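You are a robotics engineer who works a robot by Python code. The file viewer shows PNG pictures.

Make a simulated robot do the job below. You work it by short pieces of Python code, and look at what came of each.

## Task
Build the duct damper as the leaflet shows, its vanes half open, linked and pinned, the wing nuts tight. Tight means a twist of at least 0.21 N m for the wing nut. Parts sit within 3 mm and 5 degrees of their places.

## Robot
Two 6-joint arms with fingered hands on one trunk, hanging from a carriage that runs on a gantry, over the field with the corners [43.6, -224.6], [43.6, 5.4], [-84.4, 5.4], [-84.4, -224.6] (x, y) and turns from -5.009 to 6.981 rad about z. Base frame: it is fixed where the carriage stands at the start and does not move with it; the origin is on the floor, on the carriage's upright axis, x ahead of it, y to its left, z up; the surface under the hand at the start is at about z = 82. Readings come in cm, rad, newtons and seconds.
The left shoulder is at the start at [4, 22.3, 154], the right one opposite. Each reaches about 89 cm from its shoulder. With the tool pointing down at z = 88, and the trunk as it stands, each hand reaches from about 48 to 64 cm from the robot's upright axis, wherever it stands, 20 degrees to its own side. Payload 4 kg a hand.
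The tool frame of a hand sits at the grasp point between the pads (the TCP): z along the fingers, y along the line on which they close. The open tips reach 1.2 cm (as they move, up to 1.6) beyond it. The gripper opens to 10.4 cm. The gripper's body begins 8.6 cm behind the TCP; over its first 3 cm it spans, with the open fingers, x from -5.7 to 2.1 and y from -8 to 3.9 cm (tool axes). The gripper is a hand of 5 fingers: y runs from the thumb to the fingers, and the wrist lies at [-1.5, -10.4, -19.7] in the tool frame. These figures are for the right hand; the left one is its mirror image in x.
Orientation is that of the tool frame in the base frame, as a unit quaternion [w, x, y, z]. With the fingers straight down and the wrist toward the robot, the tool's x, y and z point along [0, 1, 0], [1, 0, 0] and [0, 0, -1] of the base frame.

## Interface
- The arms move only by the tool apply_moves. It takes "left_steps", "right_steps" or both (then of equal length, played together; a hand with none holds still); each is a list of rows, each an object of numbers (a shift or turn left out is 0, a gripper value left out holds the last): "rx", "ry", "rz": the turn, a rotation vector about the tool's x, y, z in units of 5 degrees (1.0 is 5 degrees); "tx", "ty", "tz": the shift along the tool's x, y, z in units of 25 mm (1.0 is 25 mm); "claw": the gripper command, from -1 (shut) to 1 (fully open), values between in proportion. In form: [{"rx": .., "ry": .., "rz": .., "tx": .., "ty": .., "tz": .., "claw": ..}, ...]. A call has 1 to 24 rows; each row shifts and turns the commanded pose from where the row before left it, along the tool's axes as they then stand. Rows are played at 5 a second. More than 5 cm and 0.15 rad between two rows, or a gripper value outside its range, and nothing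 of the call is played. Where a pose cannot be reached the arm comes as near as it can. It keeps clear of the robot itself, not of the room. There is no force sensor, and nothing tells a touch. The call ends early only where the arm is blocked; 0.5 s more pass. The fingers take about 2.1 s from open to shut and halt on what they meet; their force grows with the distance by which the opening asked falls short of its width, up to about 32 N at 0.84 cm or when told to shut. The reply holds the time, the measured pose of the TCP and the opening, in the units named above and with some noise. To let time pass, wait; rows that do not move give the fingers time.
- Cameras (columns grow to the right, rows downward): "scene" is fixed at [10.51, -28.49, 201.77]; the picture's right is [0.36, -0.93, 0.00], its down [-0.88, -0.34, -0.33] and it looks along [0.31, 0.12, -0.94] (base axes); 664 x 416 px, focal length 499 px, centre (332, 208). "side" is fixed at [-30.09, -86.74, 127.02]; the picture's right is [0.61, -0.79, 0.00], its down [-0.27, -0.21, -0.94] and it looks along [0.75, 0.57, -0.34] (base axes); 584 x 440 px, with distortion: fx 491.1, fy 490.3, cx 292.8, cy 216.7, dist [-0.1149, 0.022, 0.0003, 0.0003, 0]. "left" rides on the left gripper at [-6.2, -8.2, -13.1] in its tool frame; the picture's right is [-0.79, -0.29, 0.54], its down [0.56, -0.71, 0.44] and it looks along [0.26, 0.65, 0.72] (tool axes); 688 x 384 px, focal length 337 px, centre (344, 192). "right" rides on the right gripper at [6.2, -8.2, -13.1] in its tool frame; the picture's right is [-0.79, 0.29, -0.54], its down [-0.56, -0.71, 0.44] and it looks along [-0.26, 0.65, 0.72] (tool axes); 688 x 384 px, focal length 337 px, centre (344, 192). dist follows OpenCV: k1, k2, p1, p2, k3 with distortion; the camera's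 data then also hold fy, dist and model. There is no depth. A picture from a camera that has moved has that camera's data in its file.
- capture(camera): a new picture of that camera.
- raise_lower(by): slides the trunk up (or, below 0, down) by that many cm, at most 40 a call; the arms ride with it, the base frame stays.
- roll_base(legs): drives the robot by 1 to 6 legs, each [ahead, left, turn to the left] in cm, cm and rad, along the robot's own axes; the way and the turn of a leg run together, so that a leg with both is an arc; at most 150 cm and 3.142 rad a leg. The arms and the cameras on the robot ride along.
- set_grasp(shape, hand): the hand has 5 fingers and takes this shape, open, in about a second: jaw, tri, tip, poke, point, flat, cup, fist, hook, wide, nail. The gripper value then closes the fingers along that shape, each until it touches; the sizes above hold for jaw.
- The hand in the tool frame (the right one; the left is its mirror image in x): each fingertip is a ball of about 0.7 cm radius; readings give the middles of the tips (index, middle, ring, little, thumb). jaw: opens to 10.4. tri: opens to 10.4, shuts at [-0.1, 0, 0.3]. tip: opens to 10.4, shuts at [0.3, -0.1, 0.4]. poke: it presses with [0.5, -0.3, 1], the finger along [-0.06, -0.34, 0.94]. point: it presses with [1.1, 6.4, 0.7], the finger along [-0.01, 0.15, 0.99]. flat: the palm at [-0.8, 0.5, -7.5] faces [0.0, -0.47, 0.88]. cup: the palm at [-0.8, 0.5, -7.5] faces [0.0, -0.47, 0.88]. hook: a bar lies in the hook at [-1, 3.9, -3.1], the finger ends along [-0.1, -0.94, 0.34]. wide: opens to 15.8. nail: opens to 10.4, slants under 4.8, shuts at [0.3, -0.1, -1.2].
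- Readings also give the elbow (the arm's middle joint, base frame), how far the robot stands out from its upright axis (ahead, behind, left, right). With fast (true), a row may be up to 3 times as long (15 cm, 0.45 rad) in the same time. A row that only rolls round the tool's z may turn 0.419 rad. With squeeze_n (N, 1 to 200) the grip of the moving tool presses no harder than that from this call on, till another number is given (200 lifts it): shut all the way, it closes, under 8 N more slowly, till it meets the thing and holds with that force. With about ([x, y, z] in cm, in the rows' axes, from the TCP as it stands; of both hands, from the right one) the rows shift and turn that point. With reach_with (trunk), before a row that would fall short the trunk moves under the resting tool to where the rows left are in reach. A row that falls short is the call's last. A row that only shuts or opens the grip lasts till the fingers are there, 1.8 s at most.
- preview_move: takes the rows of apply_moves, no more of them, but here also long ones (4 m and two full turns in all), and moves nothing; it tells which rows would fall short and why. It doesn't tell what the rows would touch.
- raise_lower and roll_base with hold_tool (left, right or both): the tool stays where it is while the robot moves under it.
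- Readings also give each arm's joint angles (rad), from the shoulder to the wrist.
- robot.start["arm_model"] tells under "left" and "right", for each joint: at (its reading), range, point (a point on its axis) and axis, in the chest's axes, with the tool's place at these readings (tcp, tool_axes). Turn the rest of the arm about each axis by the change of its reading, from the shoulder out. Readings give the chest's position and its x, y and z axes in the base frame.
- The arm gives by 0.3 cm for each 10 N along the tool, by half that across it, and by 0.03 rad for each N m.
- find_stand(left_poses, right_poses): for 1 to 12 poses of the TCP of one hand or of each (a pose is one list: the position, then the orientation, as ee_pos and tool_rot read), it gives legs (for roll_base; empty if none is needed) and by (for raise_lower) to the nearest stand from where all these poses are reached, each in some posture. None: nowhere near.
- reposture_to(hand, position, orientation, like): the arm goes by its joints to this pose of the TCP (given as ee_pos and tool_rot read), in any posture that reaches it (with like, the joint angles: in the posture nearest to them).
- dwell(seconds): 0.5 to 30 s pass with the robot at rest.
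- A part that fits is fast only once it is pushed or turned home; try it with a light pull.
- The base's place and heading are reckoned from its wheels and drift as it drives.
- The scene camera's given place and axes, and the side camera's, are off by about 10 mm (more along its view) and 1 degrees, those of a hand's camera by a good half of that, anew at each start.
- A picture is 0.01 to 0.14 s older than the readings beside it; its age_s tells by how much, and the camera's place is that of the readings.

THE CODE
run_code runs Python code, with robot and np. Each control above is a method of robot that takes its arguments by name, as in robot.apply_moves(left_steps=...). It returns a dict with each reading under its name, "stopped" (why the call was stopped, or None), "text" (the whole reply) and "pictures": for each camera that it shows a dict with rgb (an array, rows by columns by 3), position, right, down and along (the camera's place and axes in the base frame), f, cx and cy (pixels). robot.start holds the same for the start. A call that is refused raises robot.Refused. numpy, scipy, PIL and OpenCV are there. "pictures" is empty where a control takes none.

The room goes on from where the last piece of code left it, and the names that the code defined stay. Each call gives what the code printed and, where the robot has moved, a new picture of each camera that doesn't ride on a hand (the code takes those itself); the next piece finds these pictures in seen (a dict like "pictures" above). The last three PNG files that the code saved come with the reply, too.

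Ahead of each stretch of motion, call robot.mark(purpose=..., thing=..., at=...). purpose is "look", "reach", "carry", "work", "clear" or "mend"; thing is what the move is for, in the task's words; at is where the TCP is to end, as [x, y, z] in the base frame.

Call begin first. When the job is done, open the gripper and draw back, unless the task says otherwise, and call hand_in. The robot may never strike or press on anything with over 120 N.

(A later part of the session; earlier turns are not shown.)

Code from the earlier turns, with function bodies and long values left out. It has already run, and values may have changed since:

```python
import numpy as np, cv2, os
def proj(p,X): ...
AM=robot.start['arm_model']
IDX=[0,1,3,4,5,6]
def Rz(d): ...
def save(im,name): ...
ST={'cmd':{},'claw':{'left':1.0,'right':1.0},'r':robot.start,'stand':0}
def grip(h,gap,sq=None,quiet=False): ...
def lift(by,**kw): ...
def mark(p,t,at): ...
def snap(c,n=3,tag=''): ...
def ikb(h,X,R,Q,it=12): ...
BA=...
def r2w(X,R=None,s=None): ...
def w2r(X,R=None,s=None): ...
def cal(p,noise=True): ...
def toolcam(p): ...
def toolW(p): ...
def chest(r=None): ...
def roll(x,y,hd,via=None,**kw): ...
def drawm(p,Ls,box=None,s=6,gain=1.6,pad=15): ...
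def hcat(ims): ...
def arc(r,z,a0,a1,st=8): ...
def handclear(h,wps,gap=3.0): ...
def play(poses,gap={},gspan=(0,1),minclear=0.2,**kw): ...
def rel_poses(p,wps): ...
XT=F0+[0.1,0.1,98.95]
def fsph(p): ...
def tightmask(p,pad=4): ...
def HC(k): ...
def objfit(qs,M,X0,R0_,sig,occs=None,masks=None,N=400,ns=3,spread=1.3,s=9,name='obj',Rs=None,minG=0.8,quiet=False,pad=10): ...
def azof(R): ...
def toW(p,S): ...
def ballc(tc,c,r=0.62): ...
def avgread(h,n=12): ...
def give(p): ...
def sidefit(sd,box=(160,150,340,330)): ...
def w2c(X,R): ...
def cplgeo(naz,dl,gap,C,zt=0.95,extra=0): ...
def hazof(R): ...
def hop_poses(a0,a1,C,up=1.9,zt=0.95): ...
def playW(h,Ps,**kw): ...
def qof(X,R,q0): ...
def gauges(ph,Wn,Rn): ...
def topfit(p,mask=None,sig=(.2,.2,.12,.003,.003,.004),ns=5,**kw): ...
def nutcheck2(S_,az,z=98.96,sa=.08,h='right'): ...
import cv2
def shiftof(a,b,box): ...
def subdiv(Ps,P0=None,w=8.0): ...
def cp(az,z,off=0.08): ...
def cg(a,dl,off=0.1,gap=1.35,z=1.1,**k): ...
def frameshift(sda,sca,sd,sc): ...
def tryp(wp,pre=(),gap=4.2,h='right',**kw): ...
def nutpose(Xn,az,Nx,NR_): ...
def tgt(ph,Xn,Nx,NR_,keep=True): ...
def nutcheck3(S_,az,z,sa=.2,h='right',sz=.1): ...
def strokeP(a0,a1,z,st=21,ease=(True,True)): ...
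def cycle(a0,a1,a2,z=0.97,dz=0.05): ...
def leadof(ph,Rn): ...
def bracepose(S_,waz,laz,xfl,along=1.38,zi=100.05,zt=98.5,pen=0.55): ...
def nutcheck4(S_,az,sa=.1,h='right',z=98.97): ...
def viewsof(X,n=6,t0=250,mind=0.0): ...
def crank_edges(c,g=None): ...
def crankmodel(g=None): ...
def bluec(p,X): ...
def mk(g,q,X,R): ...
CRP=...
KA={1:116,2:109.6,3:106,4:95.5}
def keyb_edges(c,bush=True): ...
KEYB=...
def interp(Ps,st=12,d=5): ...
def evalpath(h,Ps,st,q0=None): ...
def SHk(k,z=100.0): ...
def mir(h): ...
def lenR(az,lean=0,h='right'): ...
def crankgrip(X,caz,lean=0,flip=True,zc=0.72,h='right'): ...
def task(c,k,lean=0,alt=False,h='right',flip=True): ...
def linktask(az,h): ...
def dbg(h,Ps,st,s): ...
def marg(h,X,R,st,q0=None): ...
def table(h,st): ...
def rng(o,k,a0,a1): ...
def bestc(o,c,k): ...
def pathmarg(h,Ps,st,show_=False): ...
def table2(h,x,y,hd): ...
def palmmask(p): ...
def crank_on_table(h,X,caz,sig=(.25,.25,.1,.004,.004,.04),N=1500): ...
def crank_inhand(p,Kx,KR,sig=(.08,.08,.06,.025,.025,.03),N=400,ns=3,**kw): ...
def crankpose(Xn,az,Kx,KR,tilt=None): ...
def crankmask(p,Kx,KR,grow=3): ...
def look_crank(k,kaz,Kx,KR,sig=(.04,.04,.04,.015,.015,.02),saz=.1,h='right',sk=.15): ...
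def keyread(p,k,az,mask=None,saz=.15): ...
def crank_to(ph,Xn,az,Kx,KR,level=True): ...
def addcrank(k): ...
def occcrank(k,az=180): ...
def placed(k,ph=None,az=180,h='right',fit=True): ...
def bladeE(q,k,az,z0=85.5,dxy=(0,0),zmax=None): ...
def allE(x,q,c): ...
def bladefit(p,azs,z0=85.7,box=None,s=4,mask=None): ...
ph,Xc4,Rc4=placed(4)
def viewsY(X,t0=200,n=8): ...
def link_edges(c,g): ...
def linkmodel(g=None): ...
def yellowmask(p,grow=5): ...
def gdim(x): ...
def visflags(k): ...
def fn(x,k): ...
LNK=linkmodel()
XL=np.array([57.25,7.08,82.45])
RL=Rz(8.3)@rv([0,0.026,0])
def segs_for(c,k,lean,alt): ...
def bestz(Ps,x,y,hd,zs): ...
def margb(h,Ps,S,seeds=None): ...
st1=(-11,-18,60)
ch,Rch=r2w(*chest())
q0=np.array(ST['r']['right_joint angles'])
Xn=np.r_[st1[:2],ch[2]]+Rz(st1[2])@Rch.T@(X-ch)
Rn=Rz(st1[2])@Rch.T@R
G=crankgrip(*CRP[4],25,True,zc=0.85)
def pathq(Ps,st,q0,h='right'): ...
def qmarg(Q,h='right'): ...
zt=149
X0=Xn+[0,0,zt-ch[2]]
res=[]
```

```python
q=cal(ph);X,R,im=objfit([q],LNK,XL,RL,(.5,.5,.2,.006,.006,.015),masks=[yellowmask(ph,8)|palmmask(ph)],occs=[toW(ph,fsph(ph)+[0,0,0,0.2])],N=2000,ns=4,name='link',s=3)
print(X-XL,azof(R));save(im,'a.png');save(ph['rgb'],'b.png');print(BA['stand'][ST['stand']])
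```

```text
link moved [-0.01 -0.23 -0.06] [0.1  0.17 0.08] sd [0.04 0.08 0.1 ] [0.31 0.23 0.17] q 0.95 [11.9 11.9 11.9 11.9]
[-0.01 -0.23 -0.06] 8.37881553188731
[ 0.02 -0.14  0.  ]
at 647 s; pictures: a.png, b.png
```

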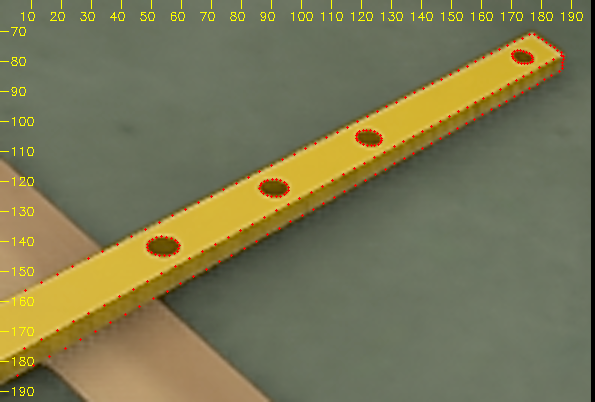

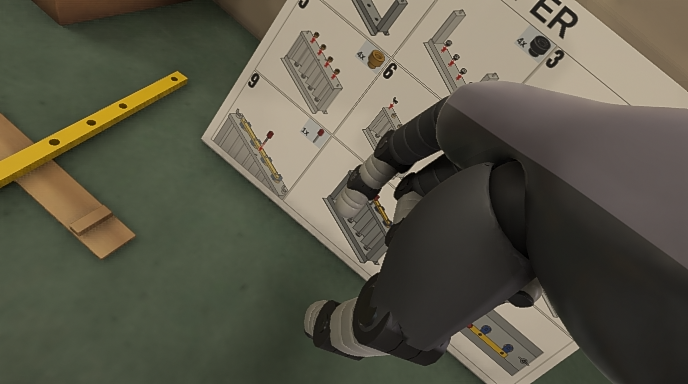

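```python
BA['stand'][ST['stand']][1]+=0.15;BA['sc'][ST['stand']]=BA['stand'][ST['stand']].copy()
X0,R0w=r2w(*ST['cmd']['right'])
P,Q=tryp([w2r(X0+[-1.5,0,-6],lenR(70,0)),w2r(G[0]+[2,0,6.5],G[1]),w2r(G[0]+[0.3,0.3,3.3],G[1])],gap=4.8,w=0.1)
print(np.degrees(Q[::3]).round(0))
```

```text
right max err 0.01 margins [0.53 1.23 0.76 0.92 1.24 1.6 ] min|q5| 0.40 max dq 0.29 end [-0.34  0.83  0.    1.21  1.88 -0.77 -0.88]
16 rows
right clearance 3.14 row 15 sphere 33 chan
[[-36.  53.   0. 101.   7. -37.  81.]
 [-34.  51.   0.  97.  14. -28.  58.]
 [-32.  50.   0.  94.  32. -23.  26.]
 [-30.  52.   0.  91.  64. -24. -10.]
 [-25.  54.   0.  79. 106. -36. -42.]
 [-19.  47.   0.  69. 107. -44. -51.]]
at 647 s; pictures: none, as the robot has not moved
```

```python
play({'right':P})
ph,Xc,Rc=crank_on_table('right',*CRP[4],sig=(.35,.35,.1,.004,.004,.04),N=2500);save(ph['rgb'],'b.png')
```

```text
right t=650.3 pos [ 45.27 -20.19  86.37] err [-0.21 -0.06 -0.07] rot err(deg) [ 0.49 -0.24 -0.55] gap 4.74 
crank moved [ 0.13  0.01 -0.05] [ 0.02 -0.05  0.26] sd [0.01 0.04 0.08] [0.21 0.21 0.35] q 0.84 [11.4 11.4 11.4 11.4]
crank [ 45.08 -19.35  82.1 ] az -105.0 line in crank frame [array([-1.75, -0.04,  4.25]), array([ 3.16, -0.11,  4.22])] tips [0.73 3.01 0.42] [ 0.03 -3.2   0.25]
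at 650 s; pictures: scene, side, a.png, b.png
```

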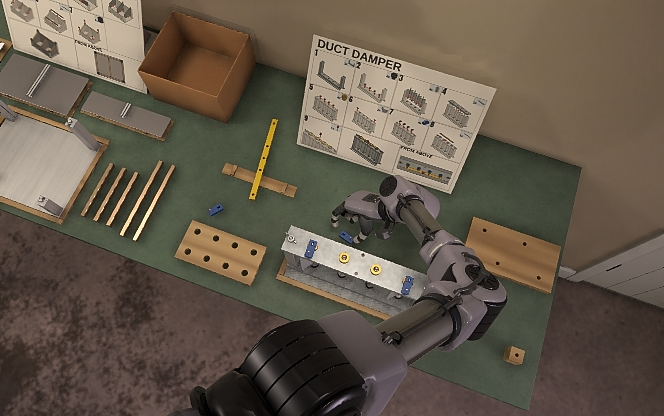

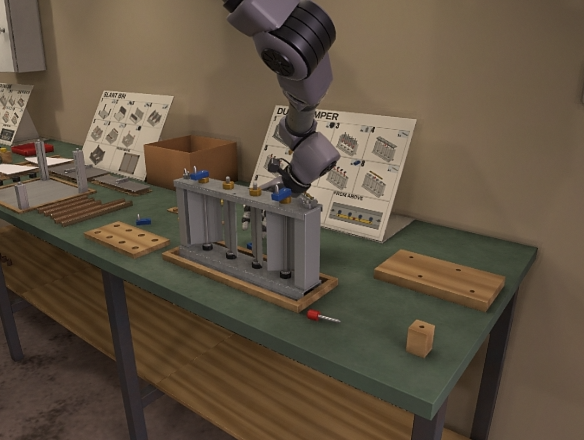

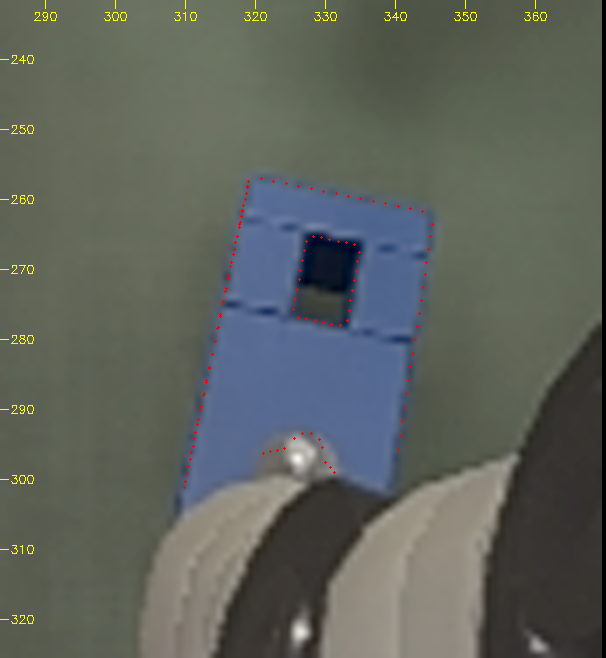

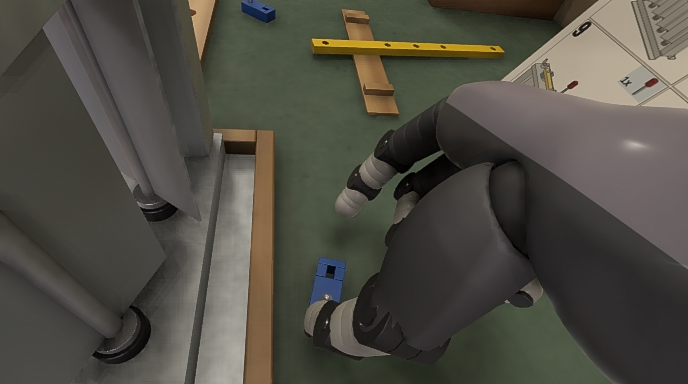

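```python
Xc[2]=82.13
G=crankgrip(Xc,azof(Rc),25,True,zc=0.87)
Ps=rel_poses(ph,[(G[0]+[0,0,2.2],G[1]),(G[0]+[0,0,1.0],G[1]),(G[0]+[0,0,0.25],G[1]),G])
play({'right':Ps},minclear=-5)
ph,Xc,Rc=crank_on_table('right',Xc,azof(Rc),sig=(.15,.15,.1,.004,.004,.02),N=600)
```

```text
right clearance 0.18 row 3 sphere 4 table
right t=652.2 pos [ 45.4  -20.51  83.22] err [-0.08 -0.08  0.11] rot err(deg) [ 1.03 -0.29 -1.02] gap 4.74 
crank moved [ 0.08 -0.08 -0.1 ] [ 0.07 -0.02 -0.42] sd [0.01 0.02 0.04] [0.2  0.18 0.16] q 0.89 [11.3 11.3 11.3 11.3]
crank [ 45.16 -19.43  82.03] az -105.5 line in crank frame [array([-1.54,  0.05,  0.96]), array([3.37, 0.05, 0.93])] tips [0.73 3.01 0.42] [ 0.03 -3.2   0.25]
at 652 s; pictures: scene, side, a.png
```

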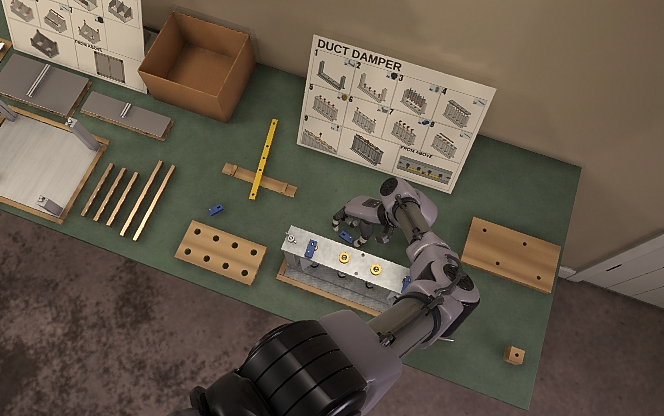

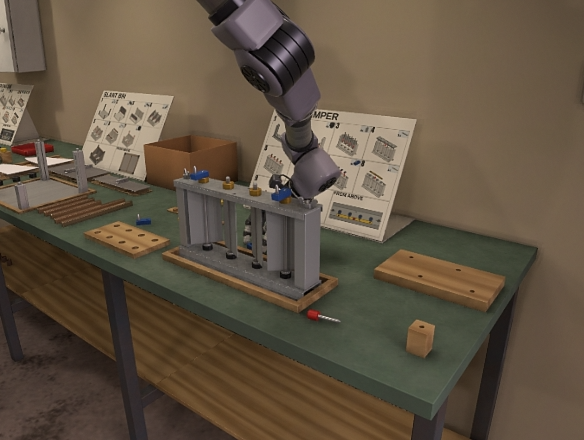

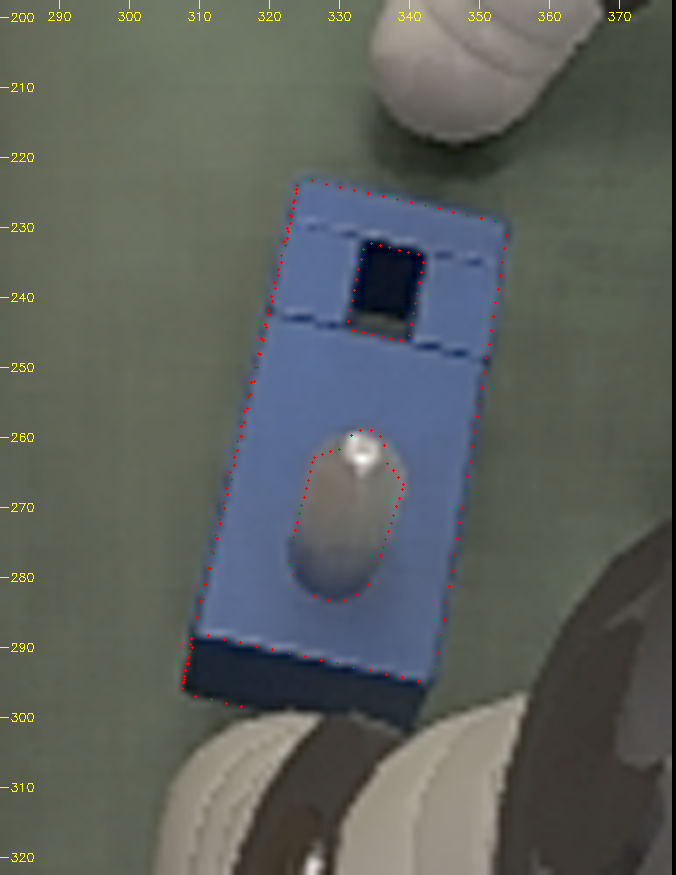

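```python
X,R=ST['cmd']['right'];play({'right':[(X-[0,0,.13],R)]},minclear=-5)
Xw,Rw=toolW(ph);Xw=Xw-[0,0,.13];Kx0,KR0=Rw.T@(Xc-Xw),Rw.T@Rc
grip('right',2.6,8)
ph=snap('right',4);Kx,KR,im=crank_inhand(ph,Kx0,KR0,sig=(.12,.15,.08,.03,.03,.04),N=800);save(im,'a.png');print(Kx,(Rw@KR)[:,2])
```

```text
right clearance 0.05 row 0 sphere 4 table
right t=652.7 pos [ 45.52 -20.45  83.2 ] err [ 0.04 -0.02  0.22] rot err(deg) [ 0.81 -0.24 -0.97] gap 4.66 
right t=654.4 pos [ 45.33 -20.58  83.11] err [-0.15 -0.15  0.13] rot err(deg) [ 0.26 -0.12 -0.85] gap 3.06 
tips [[0.72, 1.76, 0.44], [-0.99, -0.4, -5.33], [-2.58, -0.67, -6.17], [-4.25, -0.97, -6.55], [0.04, -2.81, 0.31]]
crank moved [-0.01 -0.17  0.12] [-1.37 -0.08 -0.74] sd [0.02 0.03 0.05] [0.51 0.31 0.28] q 0.87 [11.  10.7 10.7]
tips in crank frame [array([-1.17,  0.07,  0.85]), array([3.45, 0.05, 0.96])]
[0.23 0.64 1.23] [-0.01 -0.03  1.  ]
at 654 s; pictures: scene, side, a.png
```

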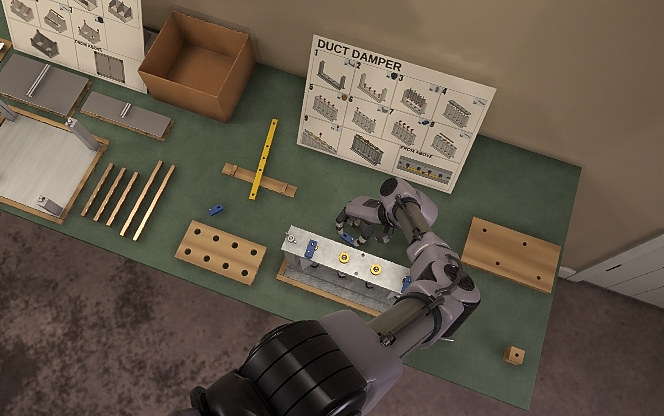

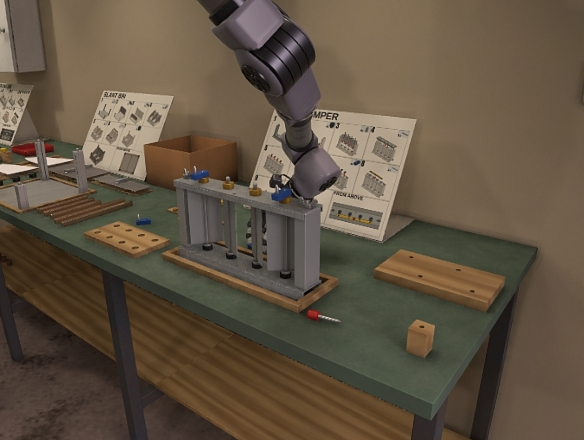

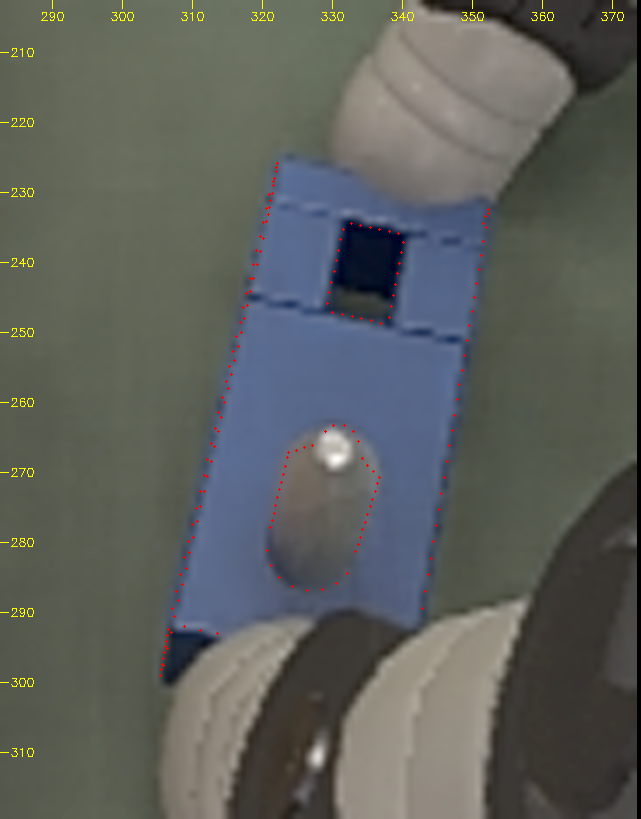

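```python
ch,Rch=r2w(*chest());hd=azof(Rch);Xw,Rw=r2w(*ST['cmd']['right']);q0=np.array(ST['r']['right_joint angles']);print(ch,hd)
KA[2]=107.5
T=crankpose(SHk(2,103.0),KA[2],Kx,KR);Tend=[crankpose(SHk(2,100.05),a,Kx,KR) for a in np.linspace(KA[2],186,6)]
for zt in(156,157.5,159):
    st=(ch[0],ch[1],zt,hd);X0=Xw+[0,0,zt-ch[2]];res=[]
    for m1 in[((49,-19,100),60,5),((50,-18,102),50,5),((48,-19,101),50,10),((48,-19,102),40,10),((49,-19,100),60,-5)]:
        for m2 in[((43,-20,106),0,15),((43,-20,106),-20,25),((42,-20,106),-30,15)]:
            Ps=interp([(X0,Rw),(X0+[1,0,2],Rw)]+[(np.array(m[0],float),lenR(m[1],m[2])) for m in(m1,m2)]+[(T[0]+[1,0,1],T[1]),T],7,3);Q=pathq(Ps+Tend,st,q0)
            if Q is not None: res.append((round(qmarg(Q[:len(Ps)]),2),round(qmarg(Q[len(Ps):]),2),np.abs(np.diff(Q[:len(Ps)],axis=0)).max().round(2),len(Ps),m1,m2))
    for r in sorted(res,key=lambda r:-r[0])[:3]: print(zt,r)
```

```text
[-11.27 -17.98 149.27] 59.3220569766034
156 (np.float64(0.06), np.float64(0.16), np.float64(0.47), 27, ((50, -18, 102), 50, 5), ((43, -20, 106), 0, 15))
156 (np.float64(0.06), np.float64(0.16), np.float64(0.47), 27, ((50, -18, 102), 50, 5), ((43, -20, 106), -20, 25))
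156 (np.float64(0.06), np.float64(0.16), np.float64(0.47), 27, ((50, -18, 102), 50, 5), ((42, -20, 106), -30, 15))
157.5 (np.float64(0.07), np.float64(0.2), np.float64(0.44), 27, ((50, -18, 102), 50, 5), ((43, -20, 106), 0, 15))
157.5 (np.float64(0.07), np.float64(0.2), np.float64(0.44), 27, ((50, -18, 102), 50, 5), ((43, -20, 106), -20, 25))
157.5 (np.float64(0.07), np.float64(0.2), np.float64(0.44), 27, ((50, -18, 102), 50, 5), ((42, -20, 106), -30, 15))
159 (np.float64(0.08), np.float64(0.16), np.float64(0.43), 27, ((50, -18, 102), 50, 5), ((43, -20, 106), 0, 15))
159 (np.float64(0.08), np.float64(0.16), np.float64(0.43), 27, ((50, -18, 102), 50, 5), ((43, -20, 106), -20, 25))
159 (np.float64(0.08), np.float64(0.16), np.float64(0.43), 27, ((50, -18, 102), 50, 5), ((42, -20, 106), -30, 15))
at 654 s; pictures: none, as the robot has not moved
```

```python
mark('carry','blue crank 3',w2r(crankpose(SHk(2,100.05),KA[2],Kx,KR)[0]))
lift(157.5-ch[2])
X0,R0w=r2w(*ST['cmd']['right'])
wp=[w2r(X0+[1,0.3,2.5],R0w),w2r([49,-18.5,101],lenR(52,3)),w2r([43,-20,106],lenR(-10,20)),w2r(T[0]+[1.2,0.2,1.2],T[1]),w2r(T[0]+[0.2,0.1,0],T[1])]
P,Q=tryp(wp,gap=3.1,v=3.2,w=0.115)
print(np.abs(np.diff(Q,axis=0)).max(1).round(2))
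```

```text
left t=655.9 pos [-21.35  42.7  120.16] err [ 0.36 -0.2   0.08] rot err(deg) [ 0.13  0.01 -0.23] gap 3.36 
right t=655.9 pos [ 45.3  -20.39  91.21] err [-0.18  0.04  0.  ] rot err(deg) [ 0.72 -0.22 -0.84] gap 2.99 
right max err 0.02 margins [0.38 0.44 0.5  1.02 0.3  0.37] min|q5| 0.36 max dq 0.45 end [-0.49  0.04  0.    1.91 -0.63 -1.68  2.63]
28 rows
right clearance 2.25 row 27 sphere 4 S2
[0.19 0.28 0.39 0.45 0.39 0.26 0.22 0.19 0.16 0.13 0.11 0.09 0.08 0.08 0.08 0.08 0.08 0.08 0.07 0.07 0.07 0.07 0.07 0.07 0.07 0.04 0.02]
at 656 s; pictures: scene, side
```

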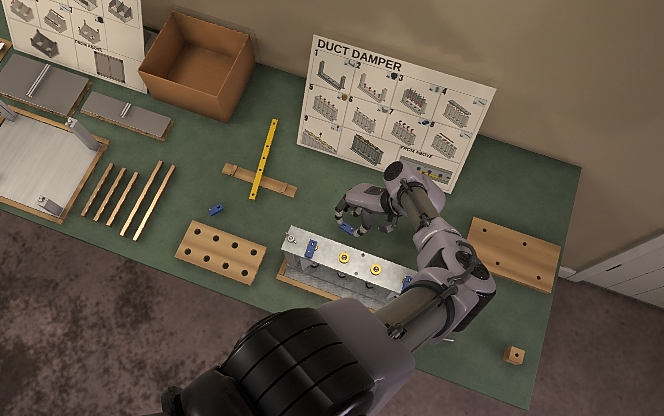

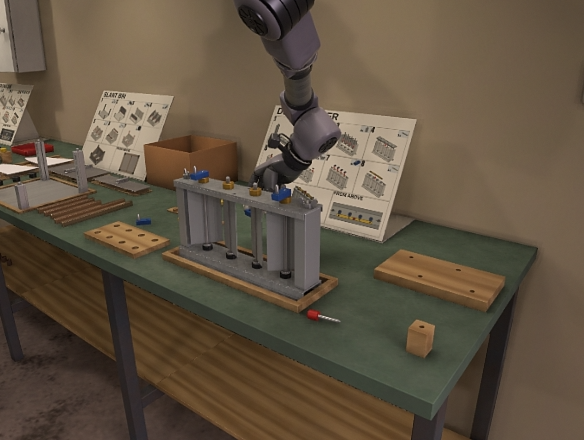

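```python
play({'right':P[:24]})
ph=snap('right',4);Kx,KR,im=crank_inhand(ph,Kx,KR,sig=(.06,.06,.06,.04,.04,.03),N=400);cm=crankmask(ph,Kx,KR)
save(topfit(ph,tightmask(ph,7)|cm,sig=(.4,.4,.2,.004,.004,.008),ns=12,rngs=(7,5,3,2,1.5),stand=True),'b.png');save(im,'a.png')
```

```text
right t=661.2 pos [ 37.3 -21.4 105.4] err [-0.3  -0.04 -0.04] rot err(deg) [ 0.5  -0.31 -0.85] gap 3.03 
crank moved [ 0.04  0.04 -0.08] [ 0.38 -0.99  1.14] sd [0.02 0.03 0.04] [0.34 0.45 0.23] q 0.77 [10.8 10.8 10.7]
tips in crank frame [array([-1.29,  0.13,  0.79]), array([3.38, 0.02, 0.82])]
cam nudge [-0.1   0.   -0.18] [0.02 0.02 0.16] sd [0.09 0.4  0.1 ] rms 0.13 q 0.91 [11.7 11.7 11.7 11.7 11.7]
stand [-0.05  0.02] 0.2253433671598073
at 661 s; pictures: scene, side, b.png, a.png
```

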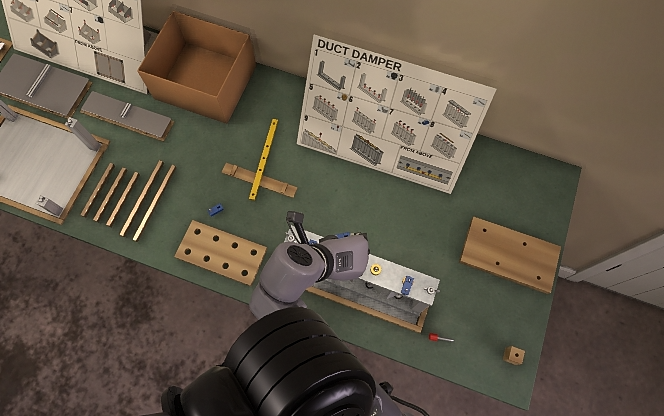

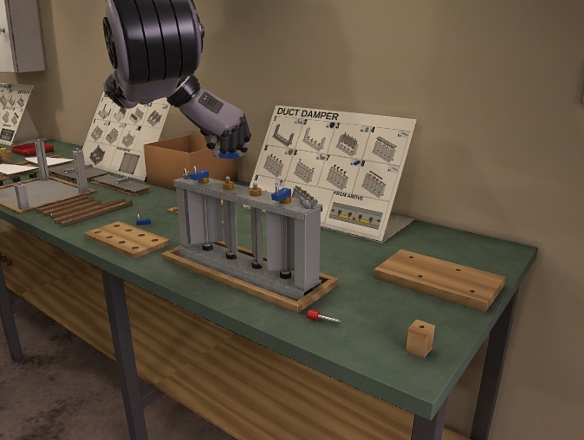

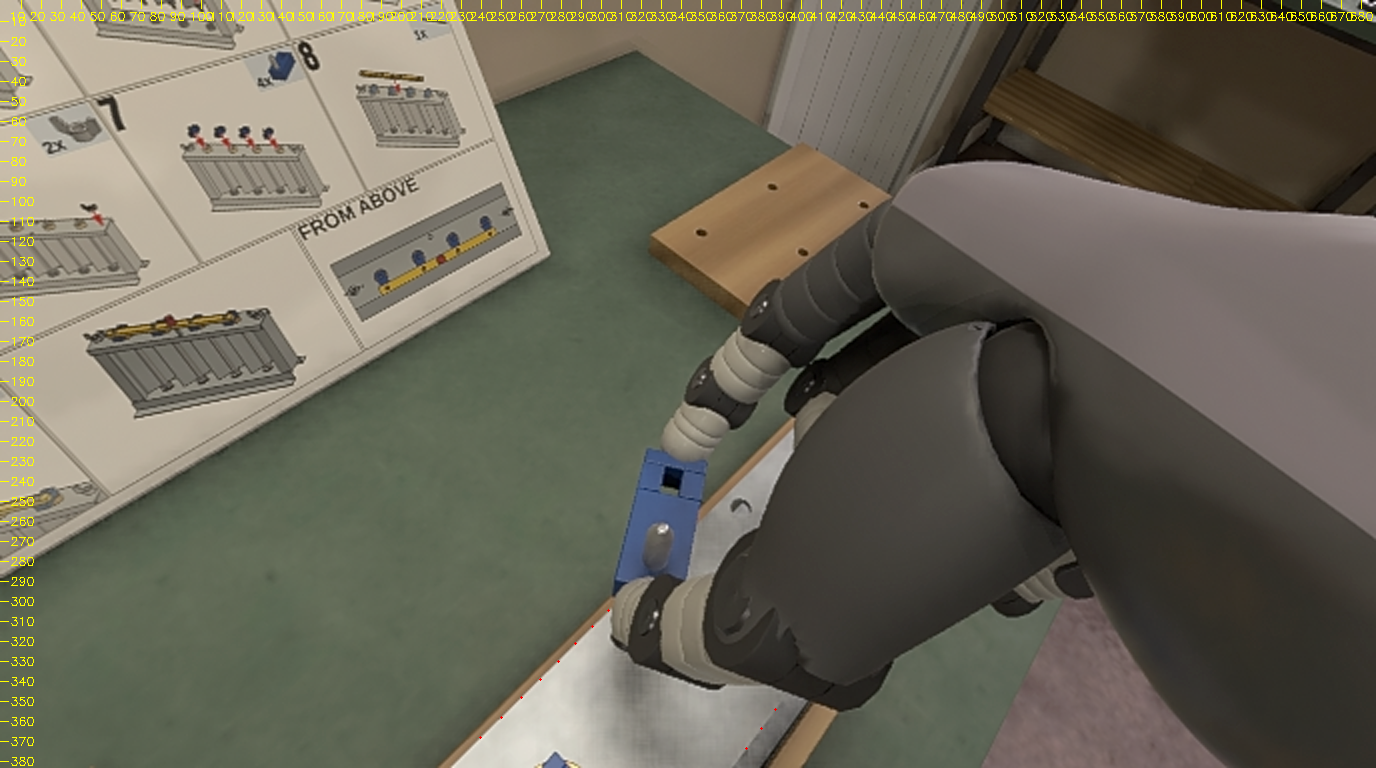

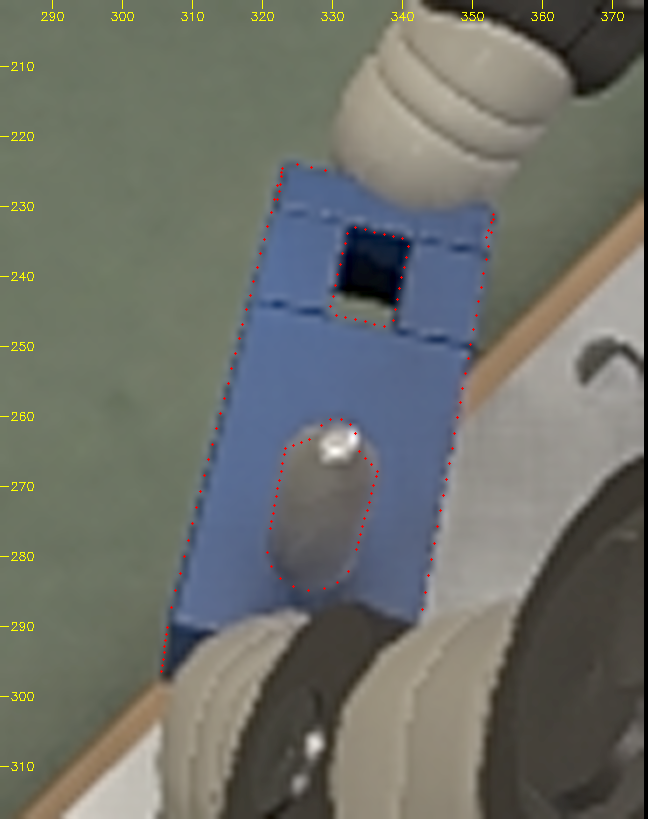

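```python
src='''
def fingmask(p,grow=3):
    tc=toolcam(p);m=palmmask(p).astype(np.uint8);rs=np.random.RandomState(0);U=rs.randn(80,3);U/=np.linalg.norm(U,axis=1)[:,None]
    for s in fsph(p):
        P_=s[:3]+U*s[3]
        if ((P_-tc['position'])@tc['along']).min()<1: continue
        cv2.fillConvexPoly(m,cv2.convexHull(np.clip(proj(tc,P_),-2000,2000).round().astype(np.int32)),1)
    return cv2.dilate(m,np.ones((2*grow+1,2*grow+1),np.uint8))>0
'''
open('lib26.py','a').write(src);exec(src)
fm=fingmask(ph,2);save((ph['rgb']*(1-0.6*(fm|cm)[...,None])).astype(np.uint8),'a.png')
save(topfit(ph,fm|cm,sig=(.3,.4,.2,.004,.004,.006),ns=12,rngs=(7,5,3,2,1.5),box=(200,160,460,384),s=4),'b.png')
```

```text
cam nudge [-0.03 -0.04 -0.07] [-0.    0.02  0.2 ] sd [0.09 0.14 0.18] rms 0.22 q 0.78 [9.5 9.5 9.5 9.5 9.5]
at 661 s; pictures: a.png, b.png
```

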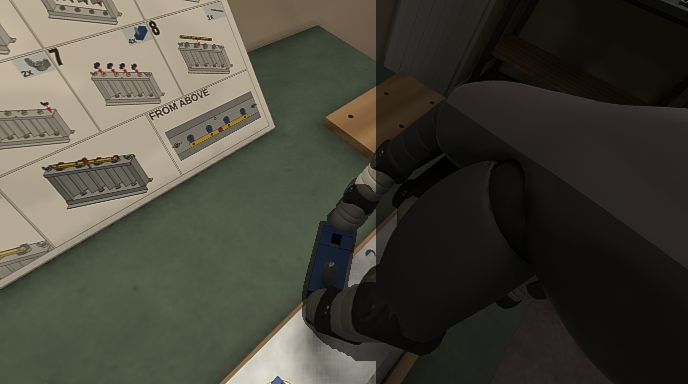

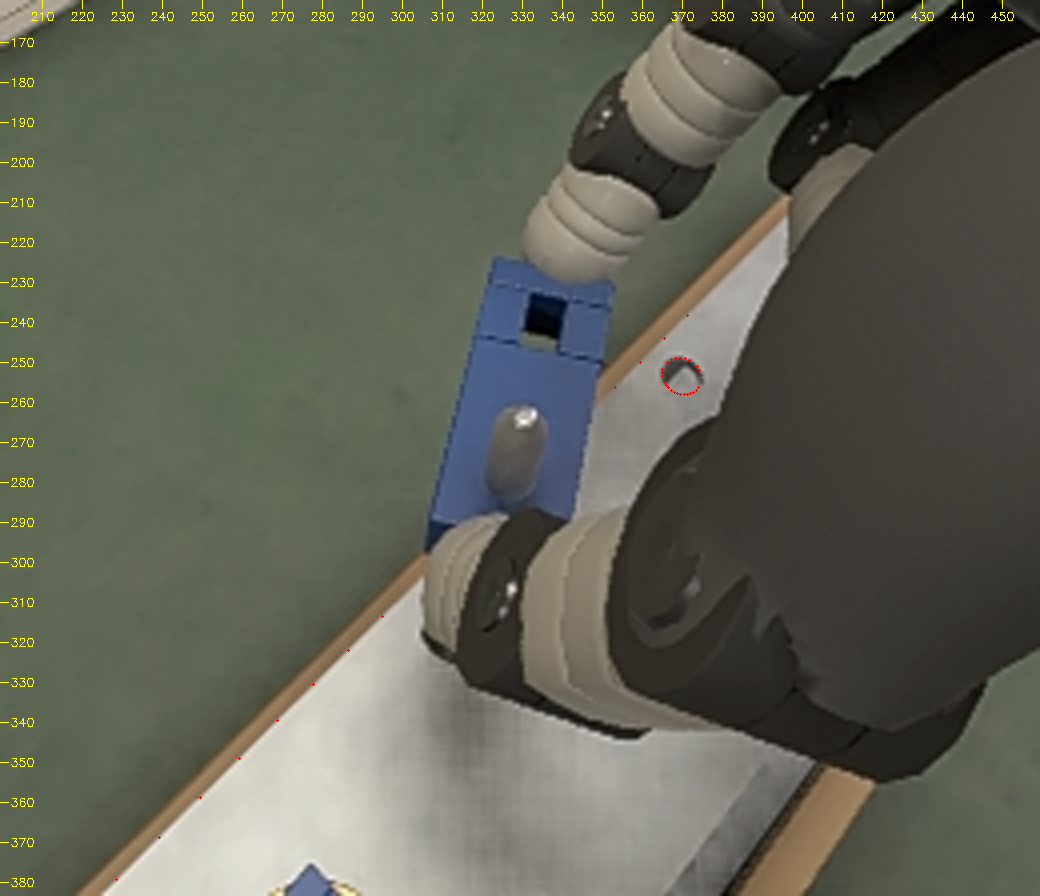

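```python
def bothmask(p): return tightmask(p,7)&fingmask(p,4)
def look_crank(k,kaz,Kx,KR,sig=(.04,.04,.04,.015,.015,.02),saz=.02,h='right',sk=.1):
    ph=snap(h,4);Kx,KR,im=crank_inhand(ph,Kx,KR,sig=sig,N=200,ns=2);cm=crankmask(ph,Kx,KR)
    im2=topfit(ph,bothmask(ph)|cm,sig=(.25,.25,.15,.004,.004,.005),ns=8);q=cal(ph)
    try: X,R,im3=objfit([q],KEYB,SHk(k,99.95),Rz(kaz),(sk,sk,.08,.003,.003,saz),occs=[toW(ph,fsph(ph)+[0,0,0,0.1])],masks=[cm|palmmask(ph)],N=1200,ns=4,name='key',s=7,pad=12)
    except ValueError: X,R,im3=SHk(k,99.95),Rz(kaz),im;print('key hidden')
    Xw,Rw=toolW(ph);Wk=Xw+Rw@Kx;Rk=Rw@KR
    print('key',X-SHk(k),'az %.1f'%azof(R),'| slot - key',Wk-X,'axis',Rk[:,2],'crank az %.1f'%azof(Rk),'diff %.1f'%((azof(Rk)-azof(R)+90)%180-90))
    save(hcat([im,im3]),'a.png');save(im2,'b.png');return ph,Kx,KR,X,azof(R)
T=crankpose(SHk(2,102.3),KA[2],Kx,KR);Tc=rel_poses(ph,[(T[0]+[0.2,0,1.2],T[1]),T])
P,Q=tryp(Tc,gap=3.1,v=2.0,w=0.11);play({'right':P})
ph,Kx,KR,Xk,kaz=look_crank(2,KA[2],Kx,KR)
```

```text
right max err 0.02 margins [0.62 0.43 0.55 2.2  0.34 0.37] min|q5| 1.58 max dq 0.06 end [-0.48  0.03  0.    1.87 -0.66 -1.65  2.63]
5 rows
right clearance 1.77 row 4 sphere 4 S2
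right t=662.6 pos [ 34.8  -21.93 103.31] err [-0.12 -0.03 -0.08] rot err(deg) [ 0.42 -0.33 -0.76] gap 3.03 
crank moved [-0.   -0.01 -0.01] [-0.01 -0.45 -0.06] sd [0.01 0.02 0.03] [0.31 0.42 0.22] q 0.90 [11.2 11.2]
tips in crank frame [array([-1.29,  0.13,  0.78]), array([3.38, 0.01, 0.81])]
cam nudge [ 0.08  0.06 -0.09] [ 0.02 -0.    0.08] sd [0.08 0.09 0.07] rms 0.10 q 1.00 [11.5 11.5 11.5 11.5 11.5]
key hidden
key [ 0.    0.   -0.05] az 107.5 | slot - key [0.11 0.06 2.31] axis [0.01 0.01 1.  ] crank az 107.5 diff 0.0
at 663 s; pictures: scene, side, a.png, b.png
```

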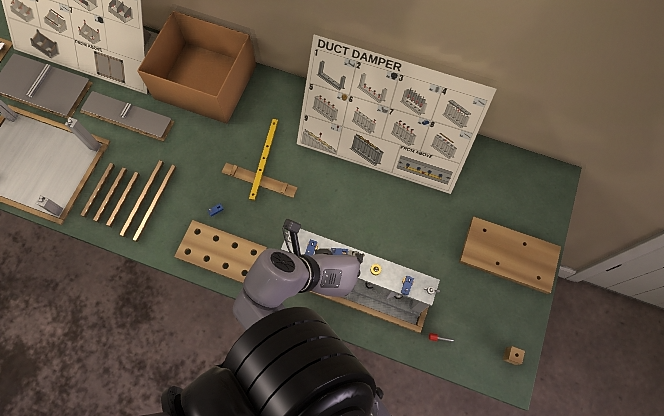

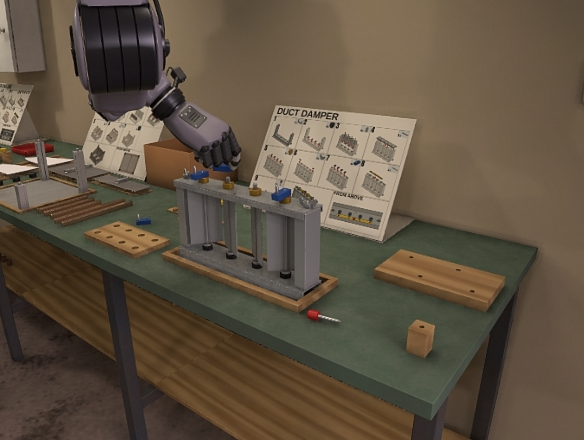

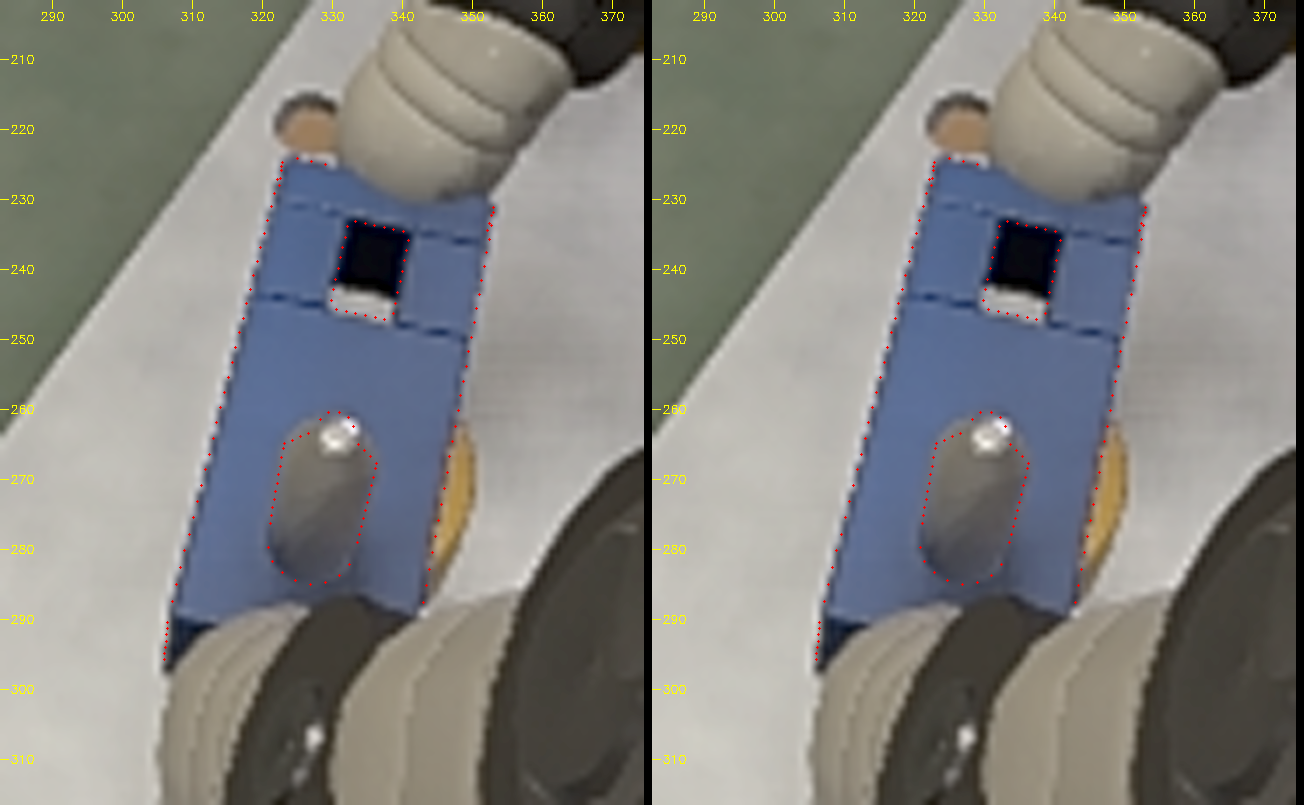

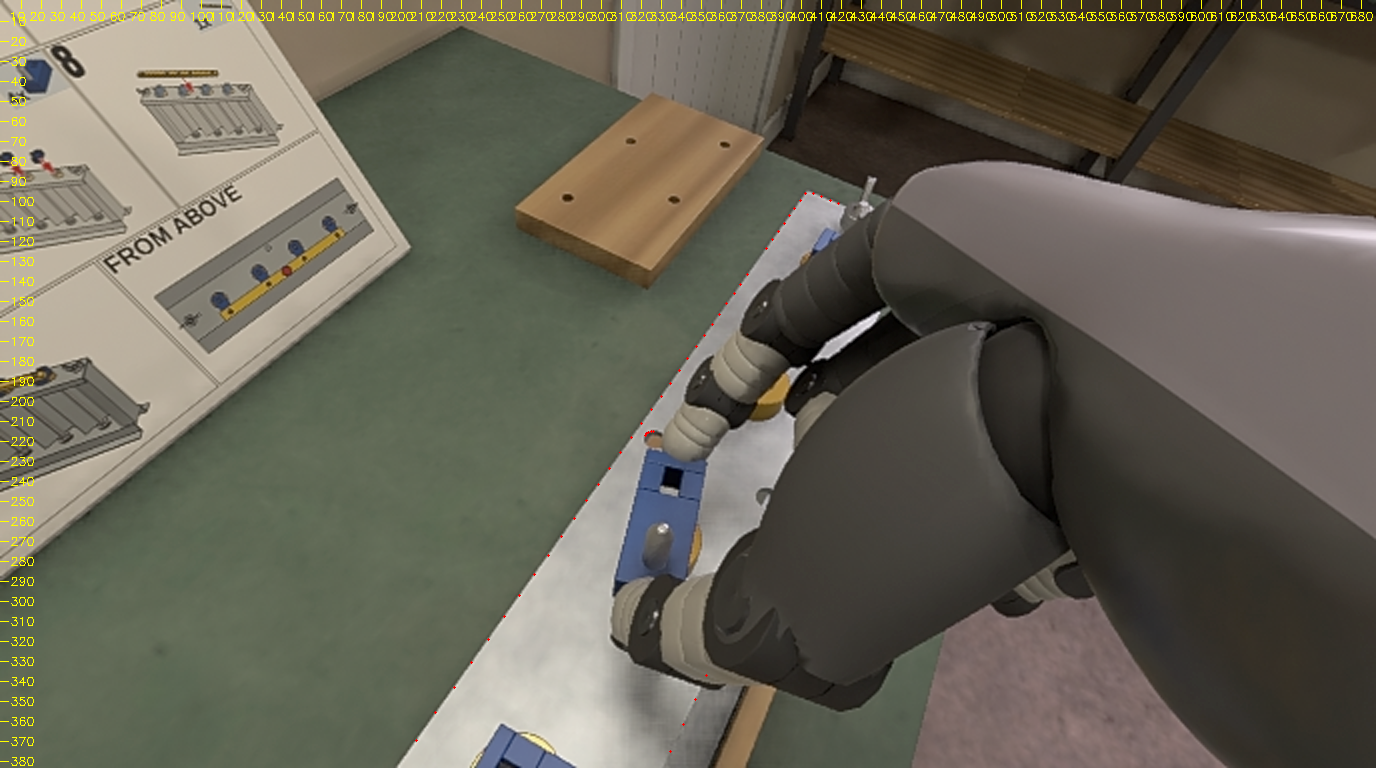

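```python
Xkey=SHk(2,99.95)+[0.02,0.02,0]
T=crank_to(ph,Xkey+[0,0,1.55],107.5,Kx,KR)
play({'right':rel_poses(ph,[(T[0]+[0,0,0.3],T[1]),T])},minclear=-5)
ph,Kx,KR,Xk,kaz=look_crank(2,KA[2],Kx,KR)
def bushov(ph,k,s=8):
    q=cal(ph);return drawm(q,[arc(1.1,100.05,0,359,6)+SHk(k,0),arc(1.1,98.95,0,359,6)+SHk(k,0)]+[arc(0.37,98.95,0,359,20)+[XT[0]+dx,XT[1],0] for dx in(2.1,-2.1)],None,s,1.3)
save(bushov(ph,2),'c.png')
```

```text
right t=663.2 pos [ 34.46 -21.9  102.56] err [-0.37  0.04 -0.06] rot err(deg) [ 0.77 -0.1  -0.82] gap 3.03 
crank moved [ 0.01  0.01 -0.02] [-0.2  -0.26 -0.07] sd [0.01 0.02 0.03] [0.32 0.41 0.23] q 0.90 [11.3 11.3]
tips in crank frame [array([-1.29,  0.12,  0.75]), array([3.38, 0.01, 0.8 ])]
cam nudge [ 0.14  0.02 -0.08] [ 0.02 -0.02  0.14] sd [0.07 0.04 0.07] rms 0.13 q 0.97 [11.5 11.5 11.5 11.5 11.5]
key hidden
key [ 0.    0.   -0.05] az 107.5 | slot - key [0.04 0.01 1.64] axis [ 0.01 -0.    1.  ] crank az 107.6 diff 0.1
at 663 s; pictures: scene, side, a.png, b.png, c.png
```

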